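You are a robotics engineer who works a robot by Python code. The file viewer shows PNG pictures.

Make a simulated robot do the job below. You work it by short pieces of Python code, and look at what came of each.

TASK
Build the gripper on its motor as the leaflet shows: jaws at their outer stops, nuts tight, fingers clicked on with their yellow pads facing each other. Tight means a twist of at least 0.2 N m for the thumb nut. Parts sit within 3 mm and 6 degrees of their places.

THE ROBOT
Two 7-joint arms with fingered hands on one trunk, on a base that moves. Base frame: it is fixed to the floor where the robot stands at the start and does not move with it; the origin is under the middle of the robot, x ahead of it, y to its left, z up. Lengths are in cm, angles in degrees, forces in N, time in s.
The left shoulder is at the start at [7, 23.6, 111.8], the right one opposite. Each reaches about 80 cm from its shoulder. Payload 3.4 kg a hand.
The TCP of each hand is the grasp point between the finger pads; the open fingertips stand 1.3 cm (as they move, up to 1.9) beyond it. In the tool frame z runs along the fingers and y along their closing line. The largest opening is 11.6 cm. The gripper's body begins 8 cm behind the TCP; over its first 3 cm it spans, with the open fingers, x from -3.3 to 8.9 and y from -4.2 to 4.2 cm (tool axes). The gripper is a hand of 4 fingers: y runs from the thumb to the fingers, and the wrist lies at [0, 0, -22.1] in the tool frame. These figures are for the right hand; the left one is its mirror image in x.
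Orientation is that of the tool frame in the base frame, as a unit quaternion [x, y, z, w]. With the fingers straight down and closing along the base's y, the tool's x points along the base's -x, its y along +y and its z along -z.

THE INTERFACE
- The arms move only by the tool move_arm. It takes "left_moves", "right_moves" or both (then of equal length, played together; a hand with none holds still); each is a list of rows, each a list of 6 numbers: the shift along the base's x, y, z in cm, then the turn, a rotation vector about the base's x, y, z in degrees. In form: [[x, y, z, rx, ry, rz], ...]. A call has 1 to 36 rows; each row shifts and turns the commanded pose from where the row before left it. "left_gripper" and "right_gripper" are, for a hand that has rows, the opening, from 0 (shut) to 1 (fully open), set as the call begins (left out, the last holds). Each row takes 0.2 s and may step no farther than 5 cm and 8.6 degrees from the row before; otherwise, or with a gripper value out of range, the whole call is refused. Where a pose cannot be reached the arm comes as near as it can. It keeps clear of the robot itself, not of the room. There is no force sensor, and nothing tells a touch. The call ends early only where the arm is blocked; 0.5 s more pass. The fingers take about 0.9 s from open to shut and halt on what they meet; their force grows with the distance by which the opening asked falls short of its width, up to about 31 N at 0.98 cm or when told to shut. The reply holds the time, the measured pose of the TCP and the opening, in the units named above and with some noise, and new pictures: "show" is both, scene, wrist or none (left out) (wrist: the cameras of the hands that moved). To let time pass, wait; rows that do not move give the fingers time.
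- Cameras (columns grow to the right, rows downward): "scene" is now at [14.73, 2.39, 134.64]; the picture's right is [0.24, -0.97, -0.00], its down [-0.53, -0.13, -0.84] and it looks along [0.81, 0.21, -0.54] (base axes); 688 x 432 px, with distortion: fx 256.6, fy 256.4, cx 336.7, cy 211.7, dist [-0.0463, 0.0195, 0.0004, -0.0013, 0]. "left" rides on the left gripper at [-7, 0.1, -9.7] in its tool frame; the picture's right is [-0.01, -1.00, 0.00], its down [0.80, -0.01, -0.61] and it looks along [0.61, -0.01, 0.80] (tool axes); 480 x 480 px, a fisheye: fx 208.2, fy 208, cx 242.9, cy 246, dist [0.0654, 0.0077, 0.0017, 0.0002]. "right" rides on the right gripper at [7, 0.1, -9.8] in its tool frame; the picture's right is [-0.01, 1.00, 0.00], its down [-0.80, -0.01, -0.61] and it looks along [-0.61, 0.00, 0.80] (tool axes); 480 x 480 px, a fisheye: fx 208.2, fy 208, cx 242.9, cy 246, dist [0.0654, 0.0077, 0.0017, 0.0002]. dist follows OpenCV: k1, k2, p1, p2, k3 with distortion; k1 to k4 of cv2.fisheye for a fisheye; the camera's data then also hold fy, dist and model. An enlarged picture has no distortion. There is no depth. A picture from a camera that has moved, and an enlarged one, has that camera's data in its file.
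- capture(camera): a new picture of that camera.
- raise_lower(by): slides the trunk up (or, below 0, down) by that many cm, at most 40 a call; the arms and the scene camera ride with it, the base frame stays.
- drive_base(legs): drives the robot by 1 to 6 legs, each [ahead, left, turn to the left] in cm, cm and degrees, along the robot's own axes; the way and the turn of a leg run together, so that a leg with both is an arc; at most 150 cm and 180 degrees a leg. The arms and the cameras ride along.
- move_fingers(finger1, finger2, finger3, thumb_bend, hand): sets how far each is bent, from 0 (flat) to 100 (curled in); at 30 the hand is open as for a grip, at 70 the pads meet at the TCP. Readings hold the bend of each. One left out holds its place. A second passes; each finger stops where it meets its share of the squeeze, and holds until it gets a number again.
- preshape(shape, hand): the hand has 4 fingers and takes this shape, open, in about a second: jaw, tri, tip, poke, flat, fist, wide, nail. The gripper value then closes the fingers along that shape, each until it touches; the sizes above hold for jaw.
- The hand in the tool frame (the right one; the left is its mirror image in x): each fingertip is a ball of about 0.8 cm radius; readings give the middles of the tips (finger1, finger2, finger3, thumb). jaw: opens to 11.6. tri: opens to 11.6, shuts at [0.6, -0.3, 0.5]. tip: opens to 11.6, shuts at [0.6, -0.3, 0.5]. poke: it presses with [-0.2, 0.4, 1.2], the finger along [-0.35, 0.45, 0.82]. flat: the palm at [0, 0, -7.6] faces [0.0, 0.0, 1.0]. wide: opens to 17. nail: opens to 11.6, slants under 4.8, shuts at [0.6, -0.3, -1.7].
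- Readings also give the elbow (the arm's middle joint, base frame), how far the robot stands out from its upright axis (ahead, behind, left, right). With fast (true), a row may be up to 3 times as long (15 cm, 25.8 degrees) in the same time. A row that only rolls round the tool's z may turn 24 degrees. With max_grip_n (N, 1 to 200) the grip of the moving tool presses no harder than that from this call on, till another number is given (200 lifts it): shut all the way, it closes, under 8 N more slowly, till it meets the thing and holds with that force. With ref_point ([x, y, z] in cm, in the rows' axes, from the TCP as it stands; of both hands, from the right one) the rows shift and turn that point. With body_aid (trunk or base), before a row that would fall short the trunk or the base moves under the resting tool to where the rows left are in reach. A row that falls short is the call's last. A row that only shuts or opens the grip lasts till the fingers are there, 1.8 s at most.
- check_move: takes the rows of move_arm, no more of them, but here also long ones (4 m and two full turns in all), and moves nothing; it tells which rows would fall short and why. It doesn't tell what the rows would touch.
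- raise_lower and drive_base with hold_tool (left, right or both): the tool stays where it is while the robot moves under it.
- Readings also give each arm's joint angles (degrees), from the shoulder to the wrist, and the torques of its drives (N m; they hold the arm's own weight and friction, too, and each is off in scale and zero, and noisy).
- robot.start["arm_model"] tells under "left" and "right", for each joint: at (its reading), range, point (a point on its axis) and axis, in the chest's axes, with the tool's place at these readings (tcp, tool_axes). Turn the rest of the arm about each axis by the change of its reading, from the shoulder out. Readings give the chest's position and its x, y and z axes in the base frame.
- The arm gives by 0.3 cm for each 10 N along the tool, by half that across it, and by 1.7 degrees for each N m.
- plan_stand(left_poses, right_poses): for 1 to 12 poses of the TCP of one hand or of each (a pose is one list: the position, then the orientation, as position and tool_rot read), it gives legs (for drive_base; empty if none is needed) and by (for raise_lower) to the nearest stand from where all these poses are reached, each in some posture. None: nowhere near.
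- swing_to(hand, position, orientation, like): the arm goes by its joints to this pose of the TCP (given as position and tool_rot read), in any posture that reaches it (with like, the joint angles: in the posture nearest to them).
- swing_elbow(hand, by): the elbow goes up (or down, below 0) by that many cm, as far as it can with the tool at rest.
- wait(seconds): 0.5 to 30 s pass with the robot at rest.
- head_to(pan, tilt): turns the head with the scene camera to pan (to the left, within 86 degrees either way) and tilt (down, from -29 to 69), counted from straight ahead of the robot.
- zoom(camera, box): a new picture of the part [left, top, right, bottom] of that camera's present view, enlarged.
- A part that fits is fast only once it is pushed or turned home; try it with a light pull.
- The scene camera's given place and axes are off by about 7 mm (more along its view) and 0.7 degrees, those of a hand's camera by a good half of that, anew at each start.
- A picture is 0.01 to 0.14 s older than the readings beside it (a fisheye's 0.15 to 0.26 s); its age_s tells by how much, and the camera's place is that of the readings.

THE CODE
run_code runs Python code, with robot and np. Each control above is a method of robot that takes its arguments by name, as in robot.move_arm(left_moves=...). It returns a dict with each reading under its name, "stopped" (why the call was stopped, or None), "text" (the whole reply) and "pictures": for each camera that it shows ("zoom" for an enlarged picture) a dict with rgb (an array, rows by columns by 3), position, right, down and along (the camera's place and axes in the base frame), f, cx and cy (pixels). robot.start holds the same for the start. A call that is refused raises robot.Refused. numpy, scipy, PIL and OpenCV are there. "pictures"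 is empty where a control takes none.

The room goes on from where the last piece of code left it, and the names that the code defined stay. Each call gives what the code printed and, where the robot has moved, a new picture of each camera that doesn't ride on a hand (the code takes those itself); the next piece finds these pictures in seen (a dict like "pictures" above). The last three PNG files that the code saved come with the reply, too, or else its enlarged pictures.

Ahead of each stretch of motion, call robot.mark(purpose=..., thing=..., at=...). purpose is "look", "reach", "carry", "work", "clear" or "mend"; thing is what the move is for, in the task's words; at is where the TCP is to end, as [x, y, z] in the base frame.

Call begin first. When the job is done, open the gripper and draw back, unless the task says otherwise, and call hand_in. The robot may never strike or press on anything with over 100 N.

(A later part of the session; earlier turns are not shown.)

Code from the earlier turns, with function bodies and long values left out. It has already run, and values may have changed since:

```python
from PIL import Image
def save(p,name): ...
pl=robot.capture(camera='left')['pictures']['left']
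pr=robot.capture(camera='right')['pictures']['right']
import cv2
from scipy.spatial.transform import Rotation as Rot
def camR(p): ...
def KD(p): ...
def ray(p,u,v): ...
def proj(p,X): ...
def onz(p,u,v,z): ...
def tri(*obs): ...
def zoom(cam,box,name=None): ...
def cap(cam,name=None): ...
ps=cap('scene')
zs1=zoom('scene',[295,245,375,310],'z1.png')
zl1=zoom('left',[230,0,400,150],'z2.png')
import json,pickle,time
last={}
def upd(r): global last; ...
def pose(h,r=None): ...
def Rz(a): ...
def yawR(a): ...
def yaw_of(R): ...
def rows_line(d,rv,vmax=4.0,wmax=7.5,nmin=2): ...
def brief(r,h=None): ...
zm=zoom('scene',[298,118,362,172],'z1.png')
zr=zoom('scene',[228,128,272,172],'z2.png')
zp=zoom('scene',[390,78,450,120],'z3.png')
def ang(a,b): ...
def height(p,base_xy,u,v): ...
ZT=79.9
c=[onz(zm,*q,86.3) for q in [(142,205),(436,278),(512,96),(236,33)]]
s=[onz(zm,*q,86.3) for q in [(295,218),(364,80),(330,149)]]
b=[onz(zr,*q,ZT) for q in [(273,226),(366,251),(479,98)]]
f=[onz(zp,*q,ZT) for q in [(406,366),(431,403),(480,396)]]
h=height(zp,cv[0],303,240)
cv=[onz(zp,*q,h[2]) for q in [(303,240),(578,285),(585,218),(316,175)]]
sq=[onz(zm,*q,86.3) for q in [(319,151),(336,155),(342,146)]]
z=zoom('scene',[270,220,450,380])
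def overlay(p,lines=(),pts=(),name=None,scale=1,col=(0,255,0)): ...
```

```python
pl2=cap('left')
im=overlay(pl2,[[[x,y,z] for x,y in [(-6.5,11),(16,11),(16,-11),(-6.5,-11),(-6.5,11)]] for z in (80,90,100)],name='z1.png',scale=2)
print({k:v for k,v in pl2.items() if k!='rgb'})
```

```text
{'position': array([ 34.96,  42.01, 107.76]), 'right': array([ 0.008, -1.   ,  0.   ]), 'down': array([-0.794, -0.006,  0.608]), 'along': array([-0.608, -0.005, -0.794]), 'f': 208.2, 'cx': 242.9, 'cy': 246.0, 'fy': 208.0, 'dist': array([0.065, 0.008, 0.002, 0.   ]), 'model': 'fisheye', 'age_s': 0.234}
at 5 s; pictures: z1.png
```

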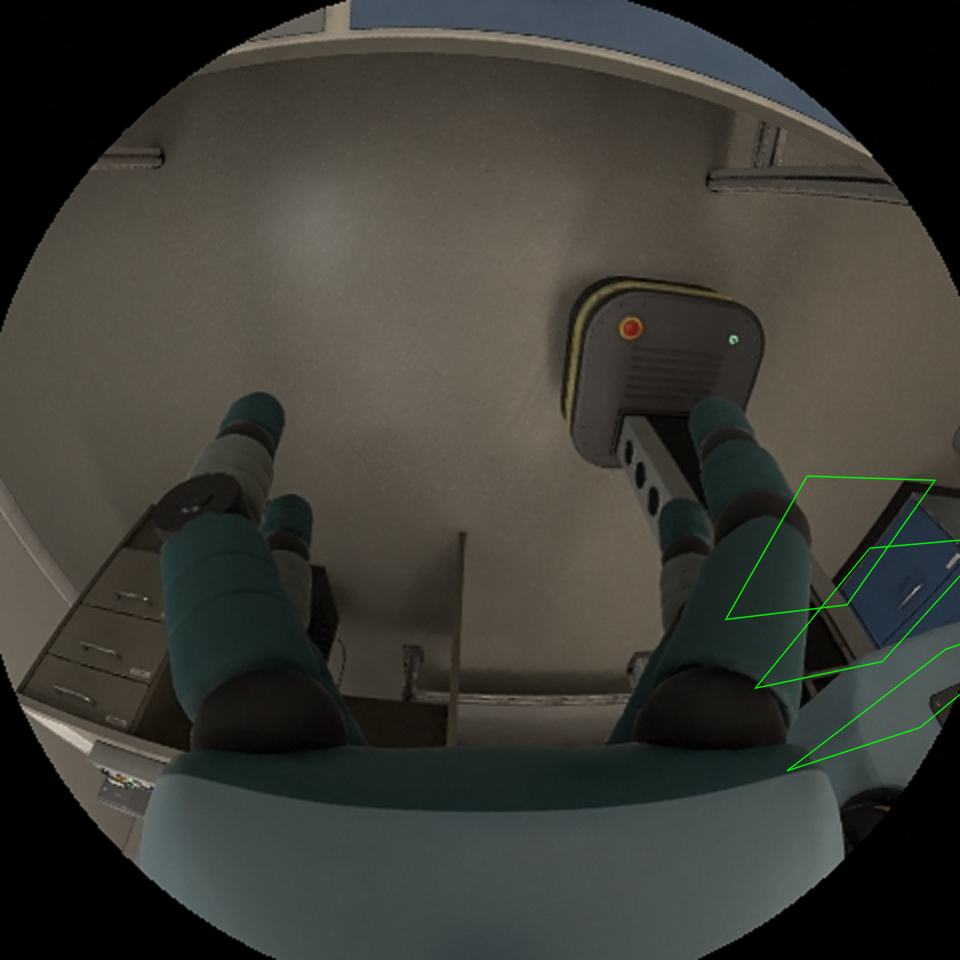

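```python
robot.mark(purpose="reach",thing="pinion",at=[95.5,0.4,81.3])
r=upd(robot.drive_base(legs=[[14,18.5,0]],hold_tool='right')); brief(r)
p4=cap('scene')
r=upd(robot.preshape(shape='tri',hand='right')); brief(r,'right')
pr2=cap('right','r.png')
zm2=zoom('scene',[350,130,440,210],'z1.png')
```

```text
t=9.7 stopped=None
left: P=[42.29 60.52 98.04] yaw=0.1 zaxis=[ 0.  0. -1.] w=11.59 q=[70.7, 115.6, -57.7, 131.7, 106.0, -95.4, 109.2] elbow=[12.81, 67.65, 116.63]
   tips=[[-1.91, 6.59, 0.44], [1.95, 6.6, 0.52], [1.86, -6.62, 0.48], [-1.86, -6.57, 0.52]] bend=[30.0, 30.0, 30.0, 30.0] tq=[1.65, 2.29, 5.84, -1.65, -0.11, -0.07, -0.02]
right: P=[ 51.11 -19.59  99.84] yaw=0.1 zaxis=[ 0.  0. -1.] w=11.58 q=[67.9, 88.3, -48.5, 118.9, 99.0, -107.2, -58.3] elbow=[24.84, -32.46, 112.57]
   tips=[[1.87, 6.54, 0.52], [-1.93, 6.61, 0.51], [-1.97, -6.61, 0.49], [1.89, -6.68, 0.49]] bend=[30.0, 30.0, 30.0, 30.0] tq=[5.38, 2.7, 5.21, -0.49, -0.05, -0.06, 0.17]
base=[14.1, 18.38, -0.2] chest=[14.56, 18.47, 111.98]
t=10.6 stopped=None
right: P=[ 51.21 -19.56  99.83] yaw=0.1 zaxis=[-0.002 -0.    -1.   ] w=11.58 q=[67.9, 88.2, -48.5, 118.9, 99.0, -107.3, -58.2] elbow=[24.84, -32.46, 112.57]
   tips=[[1.87, 6.54, 0.52], [-1.93, 6.61, 0.51], [-1.97, -6.61, 0.49], [1.89, -6.68, 0.49]] bend=[30.0, 30.0, 30.0, 30.0] tq=[5.56, 3.01, 5.5, -0.09, 0.06, 0.01, 0.18]
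base=[14.1, 18.37, -0.2] chest=[14.59, 18.49, 111.98]
at 11 s; pictures: scene, r.png, z1.png
```

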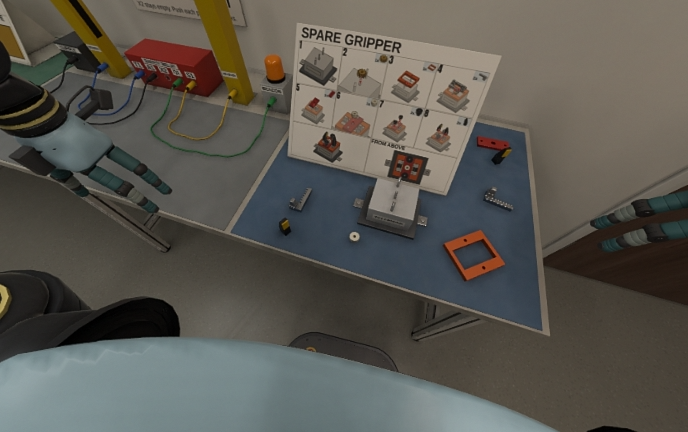

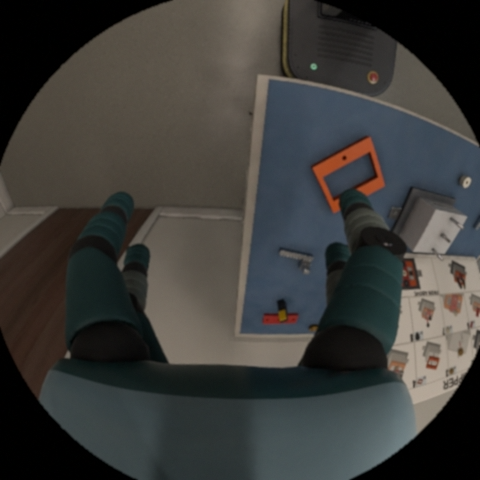

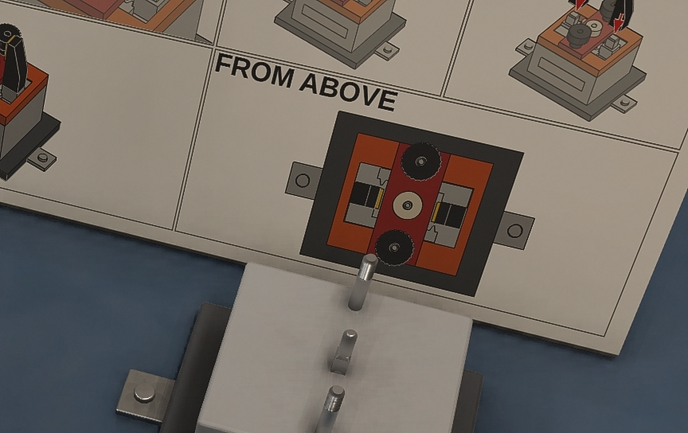

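```python
zfa=zoom('scene',[378,145,440,187],'z1.png')
z4=zoom('scene',[430,65,495,115],'z2.png')
zm2=zoom('scene',[350,168,435,240],'z3.png')
```

```text
at 11 s; pictures: z1.png, z2.png, z3.png
```

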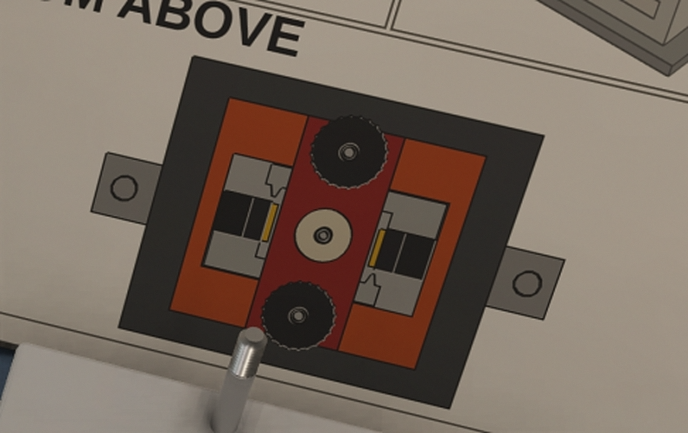

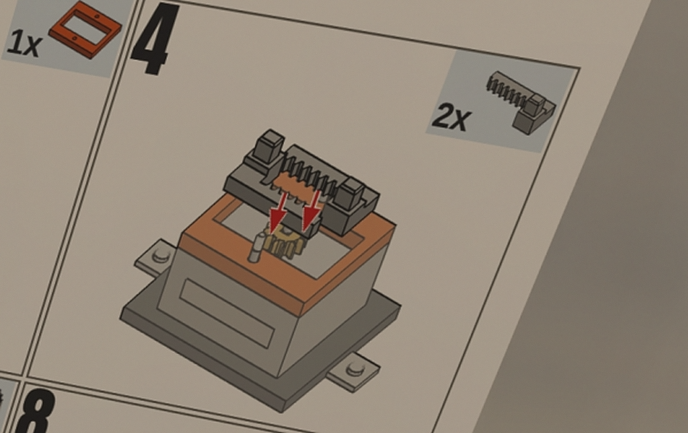

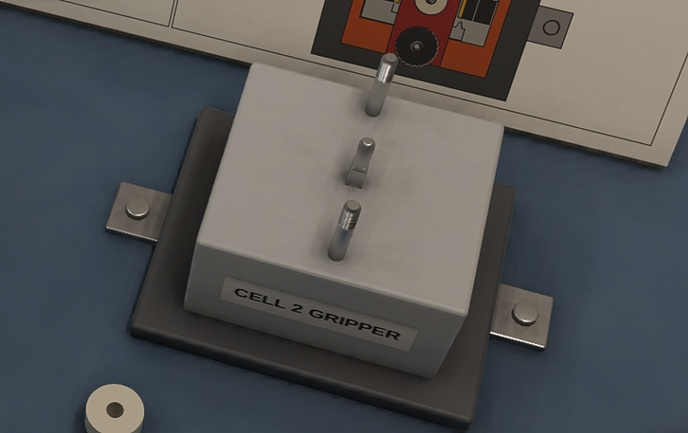

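```python
src=np.float32([(230,97),(486,157),(416,369),(169,310)])
S=80; dst=np.float32([(-4.75,-4.25),(4.75,-4.25),(4.75,4.25),(-4.75,4.25)])*S+[440,400]
H=cv2.getPerspectiveTransform(src,dst.astype(np.float32))
im=cv2.warpPerspective(zfa['rgb'],H,(880,800),flags=cv2.INTER_CUBIC)
im=np.clip(im*1.6,0,255).astype(np.uint8)
for k in range(-5,6):
    cv2.line(im,(440+k*S,0),(440+k*S,12),(0,255,0)); cv2.line(im,(0,400+k*S),(12,400+k*S),(0,255,0))
Image.fromarray(im).save('z1.png')
c=[onz(zm2,*q,86.3) for q in [(196,242),(468,312),(503,125),(253,62)]]
print(np.array(c),[ang(c[i],c[(i+1)%4]) for i in range(4)],np.mean(c,0))
print(tri((zm,142,205),(zm2,196,242)),tri((zm,436,278),(zm2,468,312)),tri((zm,512,96),(zm2,503,125)),tri((zm,329,88),(zm2,368,143)))
```

```text
[[56.144 20.938 86.3  ]
 [55.609 11.528 86.3  ]
 [63.858 10.993 86.3  ]
 [64.561 20.311 86.3  ]] [(-93.3, 9.43), (-3.7, 8.27), (85.7, 9.34), (175.7, 8.44)] [60.043 15.942 86.3  ]
(array([56.358, 20.917, 86.042]), [0.04, 0.04]) (array([55.955, 11.435, 85.706]), [0.04, 0.04]) (array([64.226, 10.903, 85.851]), [0.0, 0.0]) (array([60.186, 15.879, 88.447]), [0.02, 0.02])
at 11 s; pictures: z1.png
```

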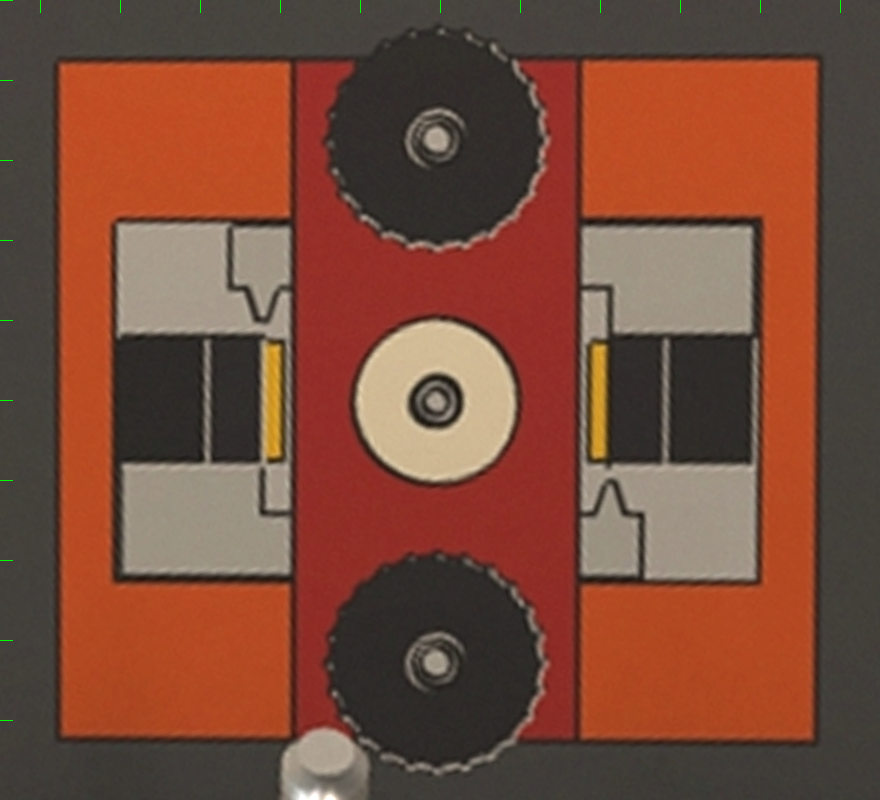

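```python
robot.mark(purpose="reach",thing="pinion",at=[95.5,0.4,81.3])
r=upd(robot.drive_base(legs=[[22,0,0]])); brief(r)
p5=cap('scene'); pr3=cap('right'); overlay(pr3,name='r.png',scale=2)
pl3=cap('left','l.png')
P,R=pose('right')
print(robot.check_move(right_moves=[[*(np.array([95.5,0.4,81.3])-P),0,0,12]])['text'])
```

```text
t=13.2 stopped=None
left: P=[64.14 60.87 98.02] yaw=0.3 zaxis=[-0.004 -0.    -1.   ] w=11.59 q=[70.6, 115.5, -57.7, 131.7, 106.0, -95.4, 109.2] elbow=[34.61, 67.83, 116.39]
   tips=[[-1.91, 6.59, 0.44], [1.95, 6.6, 0.52], [1.86, -6.62, 0.48], [-1.86, -6.57, 0.52]] bend=[30.0, 30.0, 30.0, 30.0] tq=[1.86, 2.8, 5.83, -1.38, 0.05, -0.03, -0.08]
right: P=[ 73.19 -19.33  99.84] yaw=0.3 zaxis=[ 0.    -0.002 -1.   ] w=11.58 q=[67.9, 88.2, -48.5, 118.9, 99.0, -107.3, -58.2] elbow=[46.96, -32.17, 112.6]
   tips=[[1.87, 6.54, 0.52], [-1.93, 6.61, 0.51], [-1.97, -6.61, 0.49], [1.89, -6.68, 0.49]] bend=[30.0, 30.0, 30.0, 30.0] tq=[5.38, 2.52, 5.31, -0.31, 0.05, -0.05, 0.14]
base=[36.54, 18.78, 0.0] chest=[36.55, 18.62, 112.07]
every row is in reach
right fingertips at the last pose, as now bent (base frame): [[92.1, 6.4, 80.9], [95.9, 7.2, 80.9], [98.7, -5.7, 80.9], [95.0, -6.5, 80.9]]
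at 13 s; pictures: scene, r.png, l.png
```

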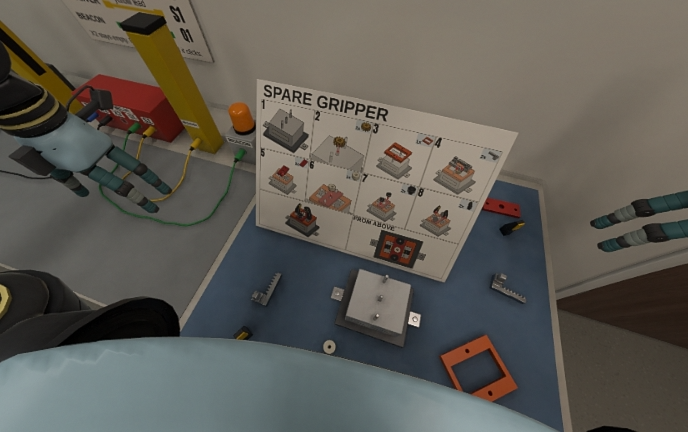

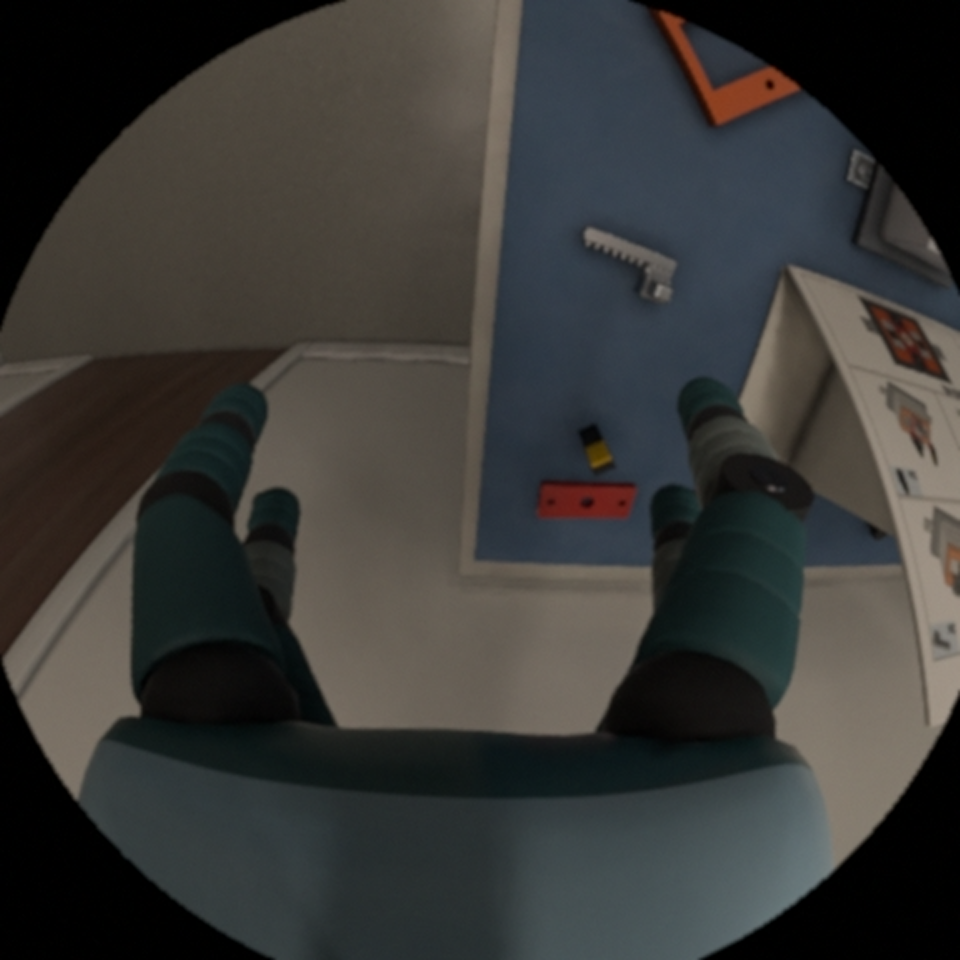

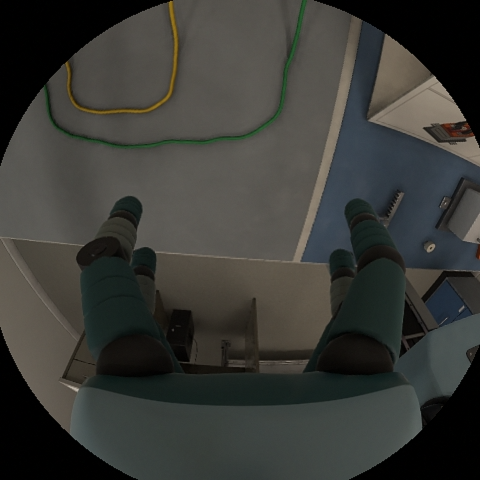

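```python
z=zoom('right',[400,230,470,300],'z1.png'); zn0=z
print(onz(pr3,438,266,80.5))
zra=zoom('right',[285,100,350,165],'z2.png')
zfc=zoom('right',[260,205,325,270],'z3.png')
print('leaflet top right',tri((p5,518,132),(ps,397,167),(pr3,465,362),(p4,501,55)),'top left',tri((p5,258,80),(p4,298,23)))
```

```text
[94.53  29.641 80.5  ]
leaflet top right (array([ 82.862,   2.29 , 106.536]), [0.1, 0.16, 0.21, 0.09]) top left (array([ 85.302,  43.314, 106.753]), [0.12, 0.12])
at 13 s; pictures: z1.png, z2.png, z3.png
```

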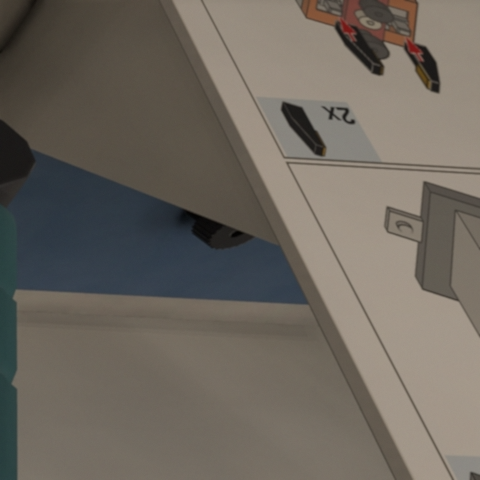

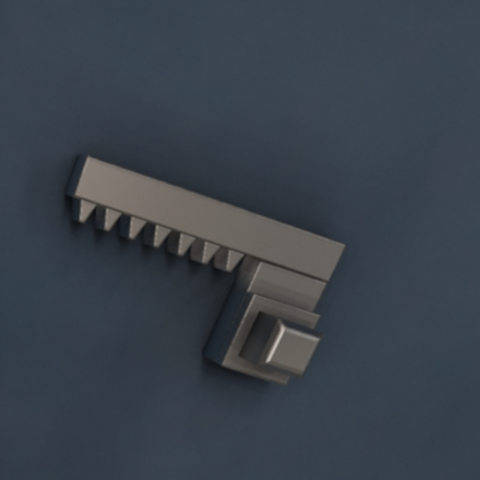

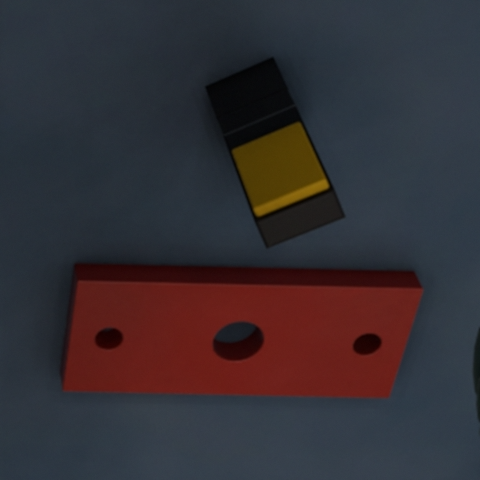

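```python
def goto(h,P1,R1=None,grip=None,vmax=4.0,wmax=7.5,nmin=2,quiet=False,**kw):
    P,R=pose(h)
    rv=np.zeros(3) if R1 is None else (R1*R.inv()).as_rotvec(degrees=True)
    a={h+'_moves':rows_line(np.array(P1)-P,rv,vmax,wmax,nmin)}
    if grip is not None: a[h+'_gripper']=float(grip)
    r=upd(robot.move_arm(**a,**kw))
    if not quiet: brief(r,h)
    if r['stopped']: print(r['text'])
    return r
robot.mark(purpose="reach",thing="pinion",at=[95.5,0.4,81.3])
r=goto('right',[93,-5,90],yawR(12),grip=0.42)
pr4=cap('right'); overlay(pr4,pts=[[95.55,0.43,81.0]],name='r.png',scale=2)
```

```text
t=16.2 stopped=None
right: P=[93.02 -5.12 89.86] yaw=12.1 zaxis=[-0.002 -0.    -1.   ] w=4.88 q=[72.4, 36.3, -61.3, 75.0, 71.3, -103.2, -68.8] elbow=[66.58, -18.91, 106.16]
   tips=[[1.95, 3.2, 0.48], [-1.86, 3.17, 0.46], [-1.88, -3.25, 0.4], [1.96, -3.21, 0.37]] bend=[53.0, 53.0, 53.0, 53.0] tq=[12.48, 1.16, 5.57, 2.19, 0.13, -0.07, 0.22]
base=[36.54, 18.78, 0.0] chest=[36.62, 18.65, 112.04]
at 16 s; pictures: scene, r.png
```

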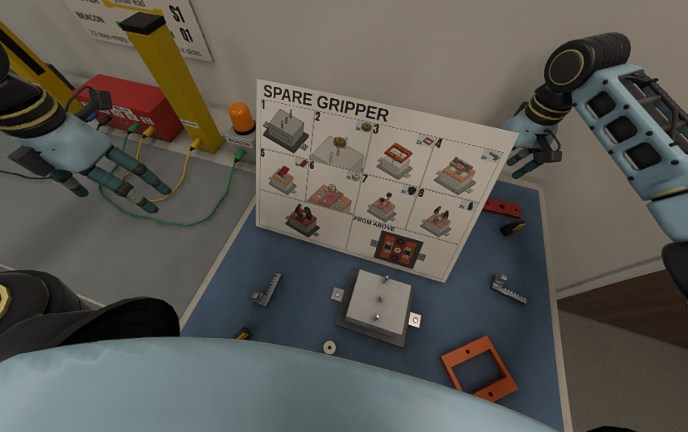

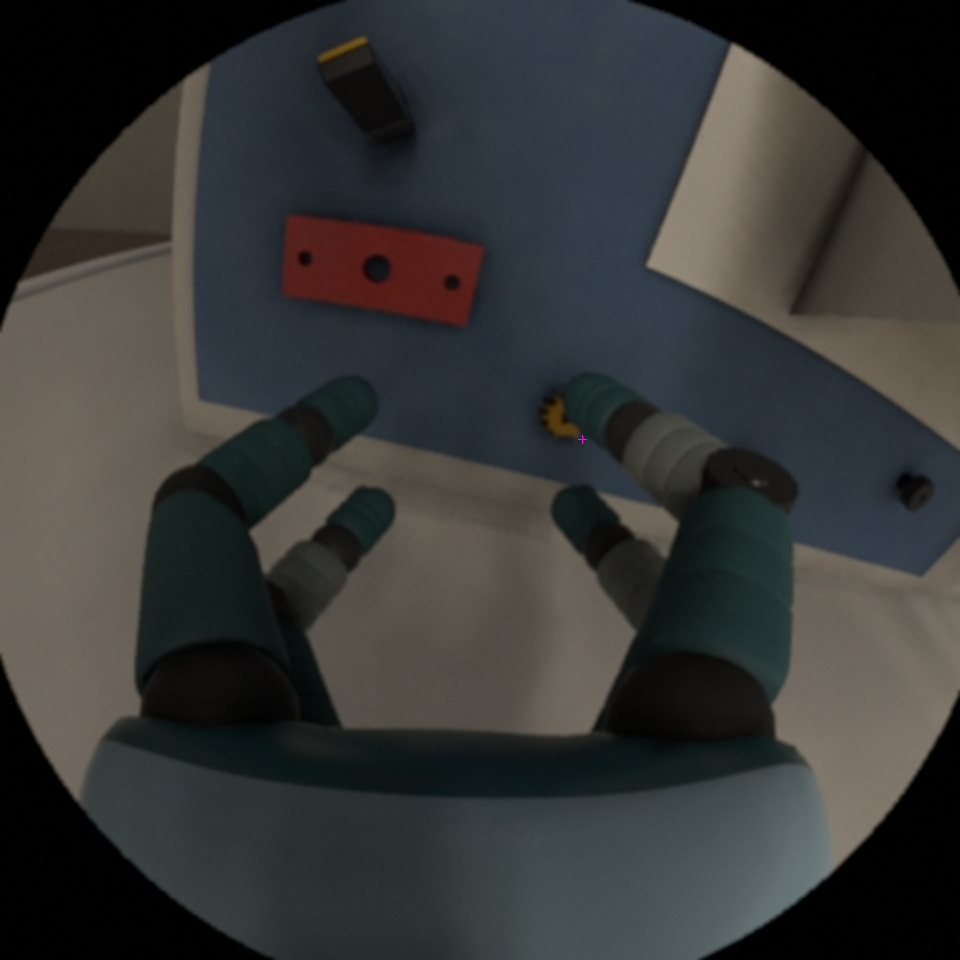

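```python
print(last['right_shape'])
def tipsW(h,r=None):
    r=r or last; P,R=pose(h,r); return P+R.apply(np.array(r[h+'_fingertips']))
def circ(c,rad,n=(0,0,1),k=48):
    n=np.array(n,float);n/=np.linalg.norm(n); a=np.cross(n,[0.3,0.5,0.81]);a/=np.linalg.norm(a);b=np.cross(n,a)
    t=np.linspace(0,2*np.pi,k+1); return np.array(c)+rad*(np.outer(np.cos(t),a)+np.outer(np.sin(t),b))
def ball(p,c,rad=0.8):
    v=np.array(c)-p['position']; D=np.linalg.norm(v)
    return circ(np.array(c)-v/D*rad**2/D,rad*np.sqrt(1-(rad/D)**2),v)
r4=last
zt4=zoom('right',[150,170,330,290]); overlay(zt4,[ball(zt4,t) for t in tipsW('right')],name='z1.png',scale=2)
zc4=zoom('right',[135,80,250,180],'z2.png')
zh=zoom('scene',[490,20,640,190],'z3.png')
```

```text
tri
at 16 s; pictures: z1.png, z2.png, z3.png
```

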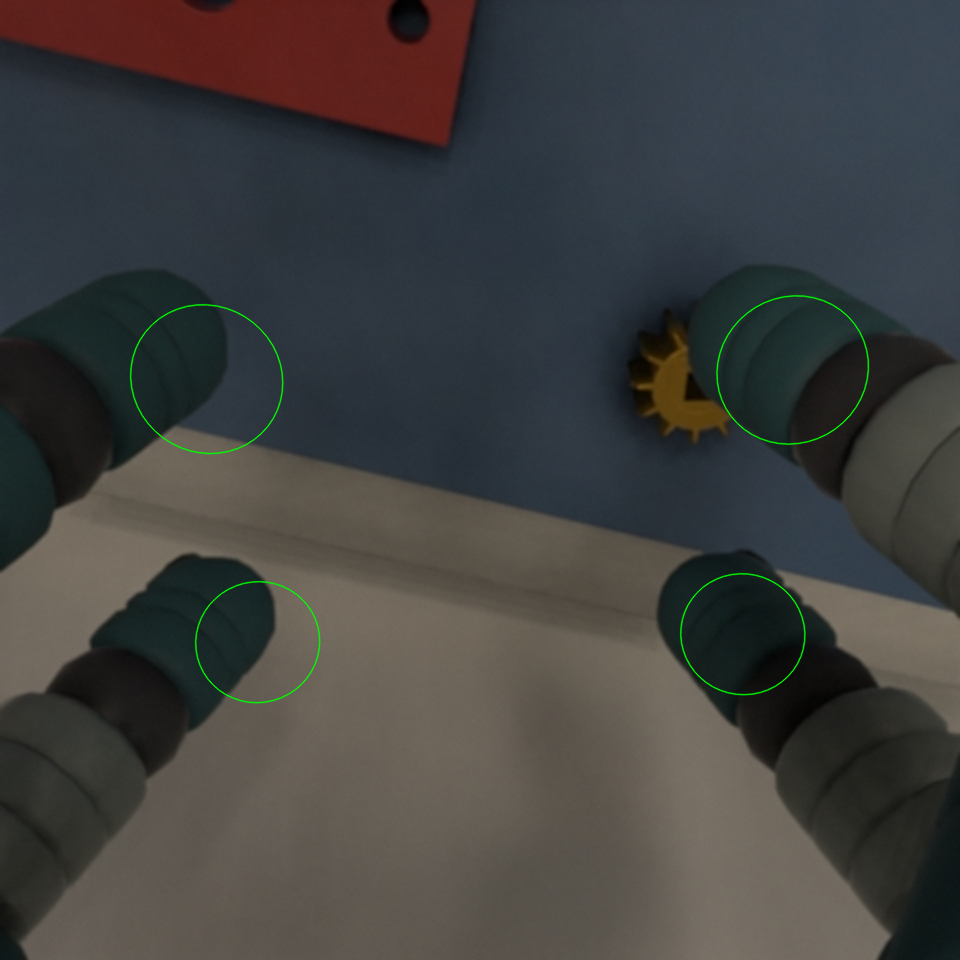

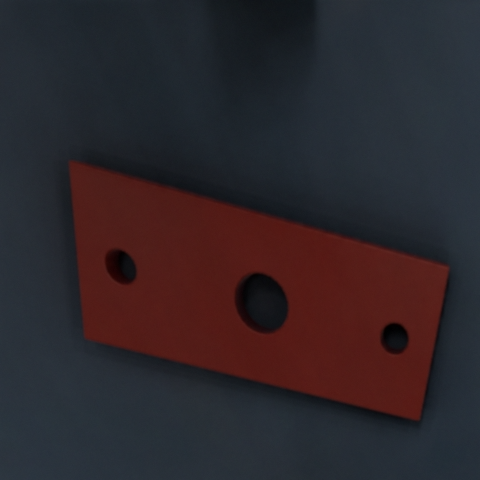

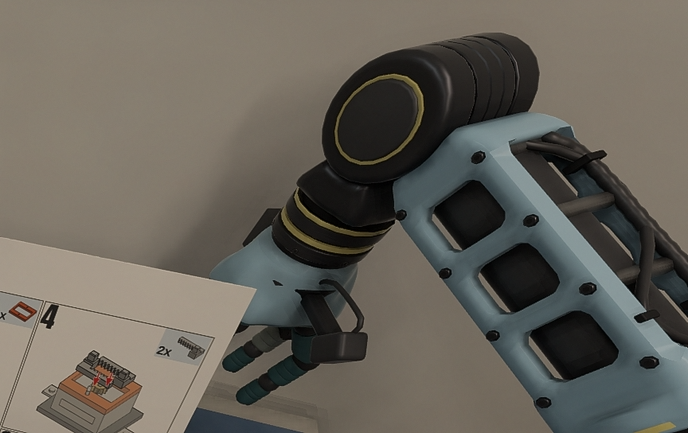

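```python
from scipy.optimize import least_squares
from scipy.sparse import lil_matrix
CAL={c:np.zeros(6) for c in ('scene','left','right')}
STAND={}
def corr(p,cam,cal=None,extra=None,st=None):
    c=CAL[cam] if cal is None else cal
    if extra is not None: c=c+extra
    Rm=camR(p); u,_,vt=np.linalg.svd(Rm); Rm=u@vt
    pos=np.array(p['position'])+Rm@c[:3]; Rm=Rm@Rot.from_rotvec(c[3:],degrees=True).as_matrix()
    if st is not None:
        o,s=st; Q=Rot.from_euler('z',s[2],degrees=True).as_matrix(); pos=o+Q@(pos-o)+[s[0],s[1],0]; Rm=Q@Rm
    q=dict(p); q.update(position=pos,right=Rm[:,0],down=Rm[:,1],along=Rm[:,2]); return q
# views: name -> (cam, stand); obs: (view, picture, point, u, v, sigma_px)
VIEW={}; OBS=[]; TOBS=[]; CONS=[]; PTS={}
STO={0:np.array([0.24,0.21,0]),1:np.array([14.1,18.4,0]),2:np.array([36.5,18.8,0])}
def add(view,cam,stand,p,d,sig=1.5):
    VIEW[view]=(cam,stand); pm={k:v for k,v in p.items() if k!='rgb'}
    for n,(u,v) in d.items(): OBS.append((view,pm,n,u,v,sig))
def addtool(cam,p,r,pts,sig=3):
    # pts: list of (tool xyz,u,v)
    P,R=pose(cam,r); pm={k:v for k,v in p.items() if k!='rgb'}
    for t,u,v in pts: TOBS.append((cam,pm,P+R.apply(t),u,v,sig))
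VX={}
def solve(ref=None,verbose=True):
    names=sorted({o[2] for o in OBS}); views=list(VIEW); stands=sorted({v[1] for v in VIEW.values()})
    ref=stands[-1] if ref is None else ref
    for n in names:
        if n not in PTS:
            oo=[(corr(o[1],VIEW[o[0]][0]),o[3],o[4]) for o in OBS if o[2]==n]
            PTS[n]=tri(*oo)[0] if len({o[0] for o in OBS if o[2]==n})>1 else onz(*oo[0],81)
    cams=['scene','left','right']
    x0=np.r_[np.concatenate([CAL[c] for c in cams]),np.concatenate([VX.get(v,np.zeros(6)) for v in views]),np.zeros(3*len(stands)),np.concatenate([PTS[n] for n in names])]
    iv=18; is_=iv+6*len(views); ip=is_+3*len(stands)
    groups={}
    for o in OBS: groups.setdefault((o[0],id(o[1])),[]).append(o)
    def un(x):
        return ({c:x[6*i:6*i+6] for i,c in enumerate(cams)},{v:x[iv+6*i:iv+6*i+6] for i,v in enumerate(views)},{s:x[is_+3*i:is_+3*i+3] for i,s in enumerate(stands)},{n:x[ip+3*i:ip+3*i+3] for i,n in enumerate(names)})
    def res(x,show=False):
        C,V,S,Pn=un(x); out=[]
        for (v,_),oo in groups.items():
            cam,s=VIEW[v]; q=corr(oo[0][1],cam,C[cam],V[v],(STO[s],S[s]))
            e=proj(q,[Pn[o[2]] for o in oo])-[[o[3],o[4]] for o in oo]
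            out.append((e/np.array([o[5] for o in oo])[:,None]).ravel())
            if show and np.abs(e).max()>2.5: print(v,{o[2]:np.round(k,1).tolist() for o,k in zip(oo,e) if np.abs(k).max()>2.5})
        for cam,pm,X,u,v,sig in TOBS:
            e=proj(corr(pm,cam,C[cam]),X)[0]-[u,v]; out.append(e/sig)
            if show and np.abs(e).max()>sig*1.5: print('tool',cam,e)
        for c in cams: out.append(C[c]/(np.array([.5,.5,.7,.5,.5,.5]) if c=='scene' else np.array([.3,.3,.4,.35,.35,.35])))
        for v in views: out.append(V[v]/(np.array([.06,.06,.06,.08,.08,.08]) if VIEW[v][0]=='scene' else np.array([.04,.04,.04,.1,.1,.1])))
        for s in stands: out.append(S[s]/(np.array([.25,.25,.2]) if s!=ref else 1e-3))
        for f in CONS: out.append(np.atleast_1d(f(Pn)))
        return np.concatenate(out)
    s=least_squares(res,x0,loss='soft_l1',f_scale=2.0,x_scale=0.1,max_nfev=30)
    C,V,S,Pn=un(s.x); CAL.update({c:C[c].copy() for c in cams}); VX.update({v:V[v].copy() for v in views}); STAND.update(S); PTS.update({n:Pn[n].copy() for n in names})
    cov=np.linalg.pinv(s.jac.T@s.jac); sd=np.sqrt(np.diag(cov))
    global SD; SD={n:sd[ip+3*i:ip+3*i+3] for i,n in enumerate(names)}
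    if verbose:
        res(s.x,True); print('cost',s.cost,'n',len(s.fun))
        for i,c in enumerate(cams): print(c,CAL[c],'+-',sd[6*i:6*i+6])
        print('stands',S)
def showp(*pre):
    for n in sorted(PTS):
        if n.startswith(pre): print(n,PTS[n],'+-',SD.get(n))
add('s0a','scene',0,zs1,dict(studN=(277,162),shaft=(307,117),studF=(335,46),mFL=(154,211),mFR=(394,275),mBR=(454,115),mBL=(234,66)))
add('s0b','scene',0,zm,dict(studN=(291,141),shaft=(329,88),mFL=(142,205),mFR=(436,278),mBR=(512,96),mBL=(236,33)))
add('s0b','scene',0,zp,dict(chP=(341,212),chC=(445,229),chM=(551,247),cNP=(303,240),cNM=(578,285),cFM=(585,218),cFP=(316,175),pin=(151,79)))
add('s1','scene',1,zm2,dict(studN=(352,206),shaft=(368,143),studF=(390,59),mFL=(196,242),mFR=(468,312),mBR=(503,125),mBL=(253,62)))
add('l0','left',0,zl1,dict(studN=(170,221),shaft=(196,129),mFL=(76,246),mFR=(201,259),mBR=(305,26)))
add('r3','right',2,zfc,dict(cNM=(77,280),cNP=(423,288),cFP=(391,397),cFM=(64,390),chM=(109,338),chC=(238,341),chP=(367,343)))
add('r4','right',2,zc4,dict(cNM=(69,160),cNP=(450,267),cFP=(420,419),cFM=(84,339),chM=(121,266),chC=(262,302),chP=(395,338)))
add('r4','right',2,zt4,dict(pin=(700/2,386/2)),sig=2.5)
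T=np.array(r4['right_fingertips'])
addtool('right',zt4,r4,[(T[3],152/2,345/2),(T[0],767/2,340/2),(T[2],212/2,615/2),(T[1],720/2,612/2)],sig=4)
CONS.append(lambda P:np.array([P[n][2]-P['chC'][2] for n in ('chP','chM','cNP','cNM','cFP','cFM')])/0.02)
CONS.append(lambda P:np.array([P[n][2]-P['mFL'][2] for n in ('mFR','mBR','mBL')])/0.03)
t0=time.time(); solve(); print(time.time()-t0); showp('')
```

```text
s1 {'mFR': [-0.1, 3.0]}
cost 14.433502245734925 n 176
scene [-0.051  0.139 -0.29  -0.218  0.268  0.105] +- [0.336 0.336 0.247 0.22  0.246 0.184]
left [ 0.067 -0.052  0.155 -0.046  0.015  0.075] +- [0.239 0.275 0.224 0.32  0.31  0.317]
right [ 0.407  0.251  0.47  -0.134  0.022  0.061] +- [0.063 0.07  0.142 0.236 0.191 0.233]
stands {0: array([-0.016, -0.018,  0.002]), 1: array([ 0.011, -0.014, -0.032]), 2: array([0., 0., 0.])}
7.139362335205078
cFM [ 91.222 -14.469  80.844] +- [0.127 0.087 0.171]
cFP [91.447 -5.912 80.843] +- [0.119 0.082 0.172]
cNM [ 87.658 -14.358  80.84 ] +- [0.119 0.085 0.17 ]
cNP [87.925 -5.815 80.835] +- [0.111 0.08  0.171]
chC [ 89.553 -10.152  80.841] +- [0.117 0.08  0.17 ]
chM [ 89.458 -13.439  80.842] +- [0.121 0.084 0.171]
chP [89.663 -6.865 80.839] +- [0.115 0.08  0.171]
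mBL [64.643 19.961 85.784] +- [0.348 0.172 0.311]
mBR [63.941 10.472 85.779] +- [0.35  0.142 0.311]
mFL [56.191 20.569 85.781] +- [0.306 0.185 0.31 ]
mFR [55.485 11.045 85.77 ] +- [0.306 0.161 0.31 ]
pin [94.938 -0.166 81.126] +- [0.19  0.097 0.21 ]
shaft [60.088 15.516 88.197] +- [0.327 0.162 0.306]
studF [63.246 15.262 89.069] +- [0.399 0.161 0.366]
studN [56.766 15.789 88.948] +- [0.305 0.169 0.296]
at 16 s; pictures: none, as the robot has not moved
```

```python
r=goto('right',[94.95,-0.17,84.3],yawR(12),grip=0.22)
r5=r
pr5=cap('right'); overlay(pr5,name='r.png',scale=2)
zt5=zoom('right',[185,160,285,275]); q=corr(zt5,'right')
overlay(q,[ball(q,t) for t in tipsW('right')],pts=[PTS['pin']],name='z1.png',scale=2)
```

```text
t=17.3 stopped=None
right: P=[95.03 -0.39 84.65] yaw=11.9 zaxis=[-0.004 -0.    -1.   ] w=2.13 q=[71.5, 26.9, -66.6, 64.8, 68.8, -95.8, -68.3] elbow=[68.2, -15.0, 104.74]
   tips=[[1.89, 0.9, 0.02], [-1.82, 0.89, -0.01], [-1.84, -1.03, -0.03], [1.94, -1.4, 0.19]] bend=[70.0, 70.0, 70.0, 63.0] tq=[13.09, 1.16, 5.27, 2.27, -0.06, 0.02, 0.18]
base=[36.54, 18.78, 0.0] chest=[36.59, 18.69, 111.9]
at 17 s; pictures: scene, r.png, z1.png
```

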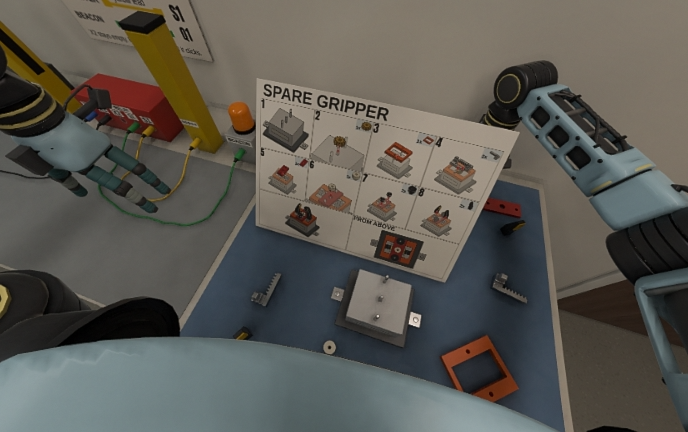

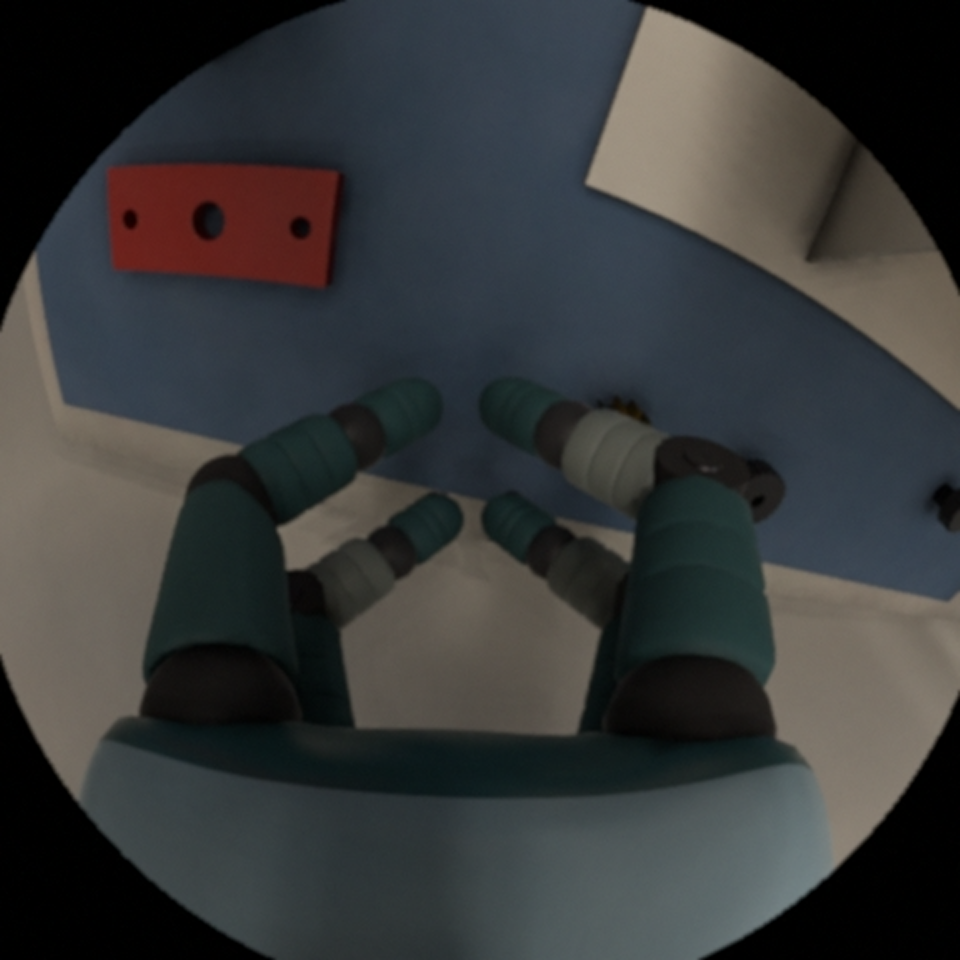

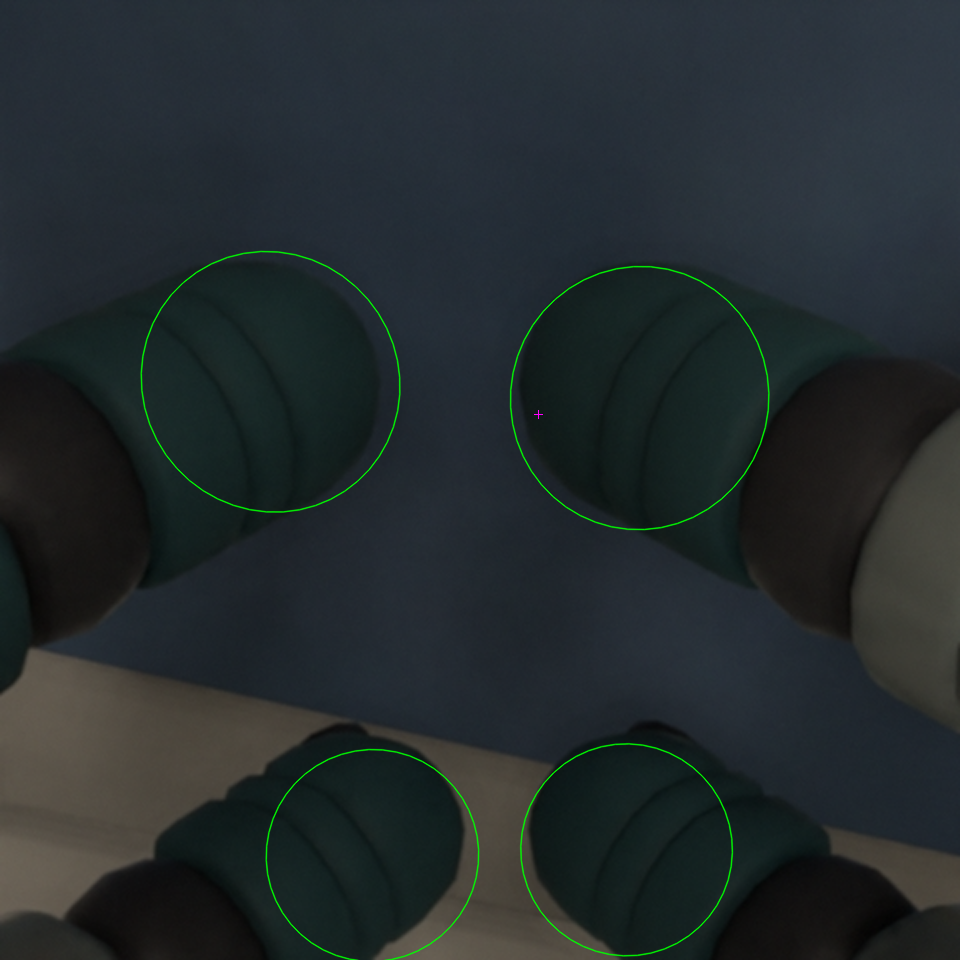

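```python
print(r5['text'])
rr=robot.capture(camera='right'); print(rr['text']); print(rr.keys())
pr6=rr['pictures']['right']; q=corr(pr6,'right')
overlay(q,[[PTS[n] for n in ('cNM','cNP','cFP','cFM','cNM')]],pts=[PTS['pin']],name='r.png',scale=2)
z6=zoom('right',[270,170,400,280],'z1.png')
print(onz(q,311,206,81))
```

```text
t: 17.3
left_position: [64.04, 60.73, 98.03]
left_tool_rot: [-0.003, 1.0, 0.0, -0.002]
left_gripper_width: 11.59
left_shape: jaw
left_bend: [30.0, 30.0, 30.0, 30.0]
left_fingertips: [[-1.91, 6.59, 0.44], [1.95, 6.6, 0.52], [1.86, -6.62, 0.48], [-1.86, -6.57, 0.52]]
left_joint angles: [70.9, 115.8, -57.5, 131.8, 106.3, -95.6, 109.1]
left_joint torques: [1.73, 2.65, 5.79, -1.58, -0.02, -0.03, -0.01]
left_elbow: [34.64, 67.95, 116.63]
right_position: [95.03, -0.39, 84.65]
right_tool_rot: [-0.104, 0.995, 0.0, -0.002]
right_gripper_width: 2.13
right_shape: tri
right_bend: [70.0, 70.0, 70.0, 63.0]
right_fingertips: [[1.89, 0.9, 0.02], [-1.82, 0.89, -0.01], [-1.84, -1.03, -0.03], [1.94, -1.4, 0.19]]
right_joint angles: [71.5, 26.9, -66.6, 64.8, 68.8, -95.8, -68.3]
right_joint torques: [13.09, 1.16, 5.27, 2.27, -0.06, 0.02, 0.18]
right_elbow: [68.2, -15.0, 104.74]
right joints allow a turn about the tool's z of: [250.0, -100.0]
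trunk travel left (down, up): [-62.7, 31.3]
robot x, y, heading: [36.54, 18.78, 0.0]
stands out: [63.5, 26.3, 56.1, 41.1]
chest position: [36.59, 18.69, 111.9]
chest axes: [[1.0, 0.0046, -0.0019], [-0.0046, 1.0, -0.0006], [0.0019, 0.0006, 1.0]]
head pan, tilt: [13.9, 58.1]
taken
dict_keys(['stopped', 'text', 'taken', 'pictures'])
[93.887  4.621 81.   ]
at 17 s; pictures: r.png, z1.png
```

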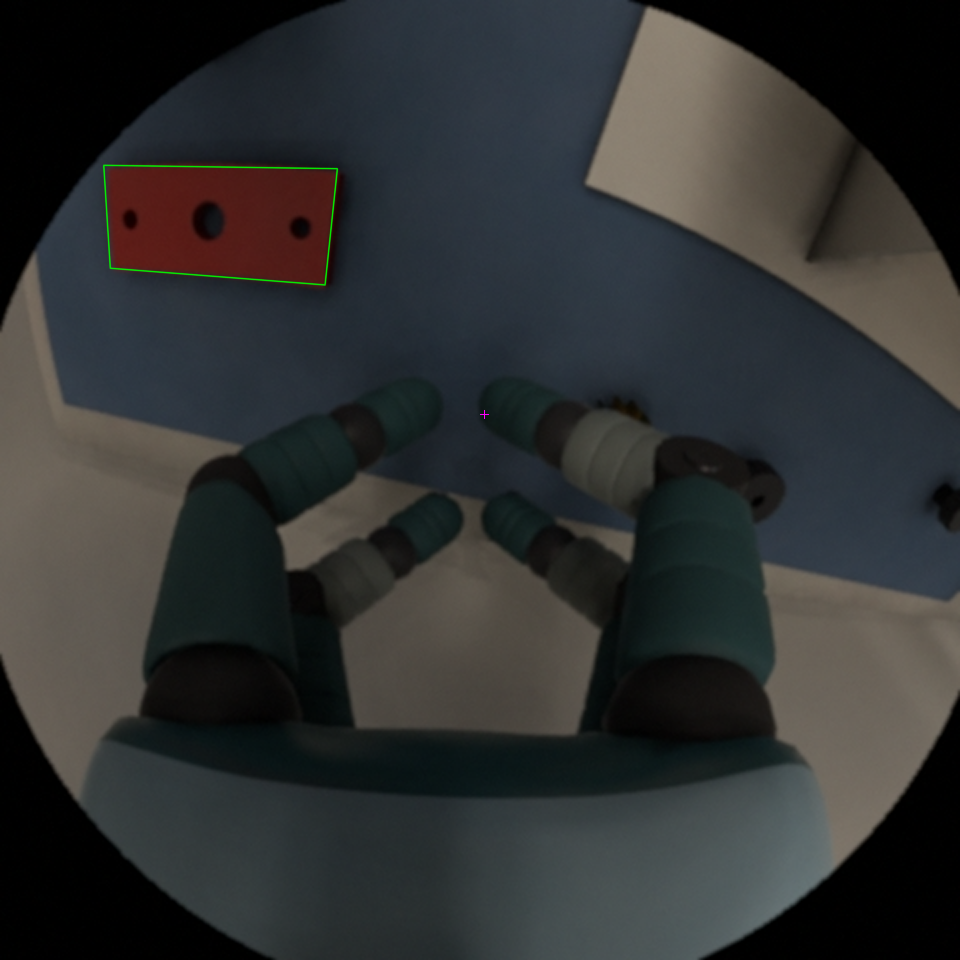

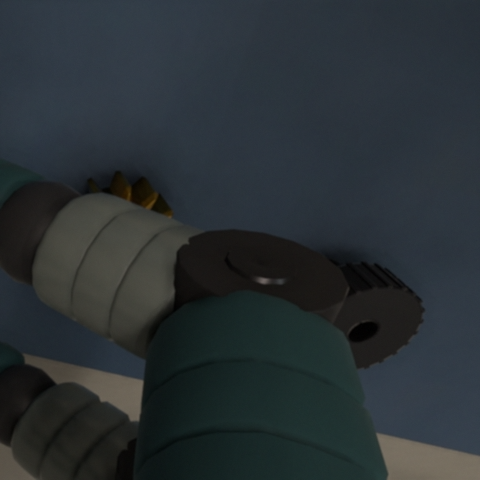

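```python
r=upd(robot.wait(seconds=0.5)); brief(r,'right')
pr7=cap('right'); q=corr(pr7,'right')
overlay(q,[[PTS[n] for n in ('cNM','cNP','cFP','cFM','cNM')]],pts=[PTS['pin']],name='r.png',scale=2)
z=zoom('scene',[470,50,600,200],'z1.png')
```

```text
t=17.8 stopped=None
right: P=[95.07 -0.35 84.62] yaw=11.9 zaxis=[ 0.    -0.002 -1.   ] w=2.54 q=[71.4, 27.0, -66.6, 65.0, 68.7, -95.6, -68.1] elbow=[68.2, -15.0, 104.74]
   tips=[[1.85, 2.07, 0.39], [-1.97, 2.08, 0.39], [-1.89, -2.15, 0.53], [1.88, -2.07, 0.53]] bend=[61.0, 61.0, 61.0, 61.0] tq=[13.0, 0.05, 5.35, 2.08, 0.04, 0.01, 0.14]
base=[36.54, 18.78, 0.0] chest=[36.61, 18.71, 111.9]
at 18 s; pictures: scene, r.png, z1.png
```

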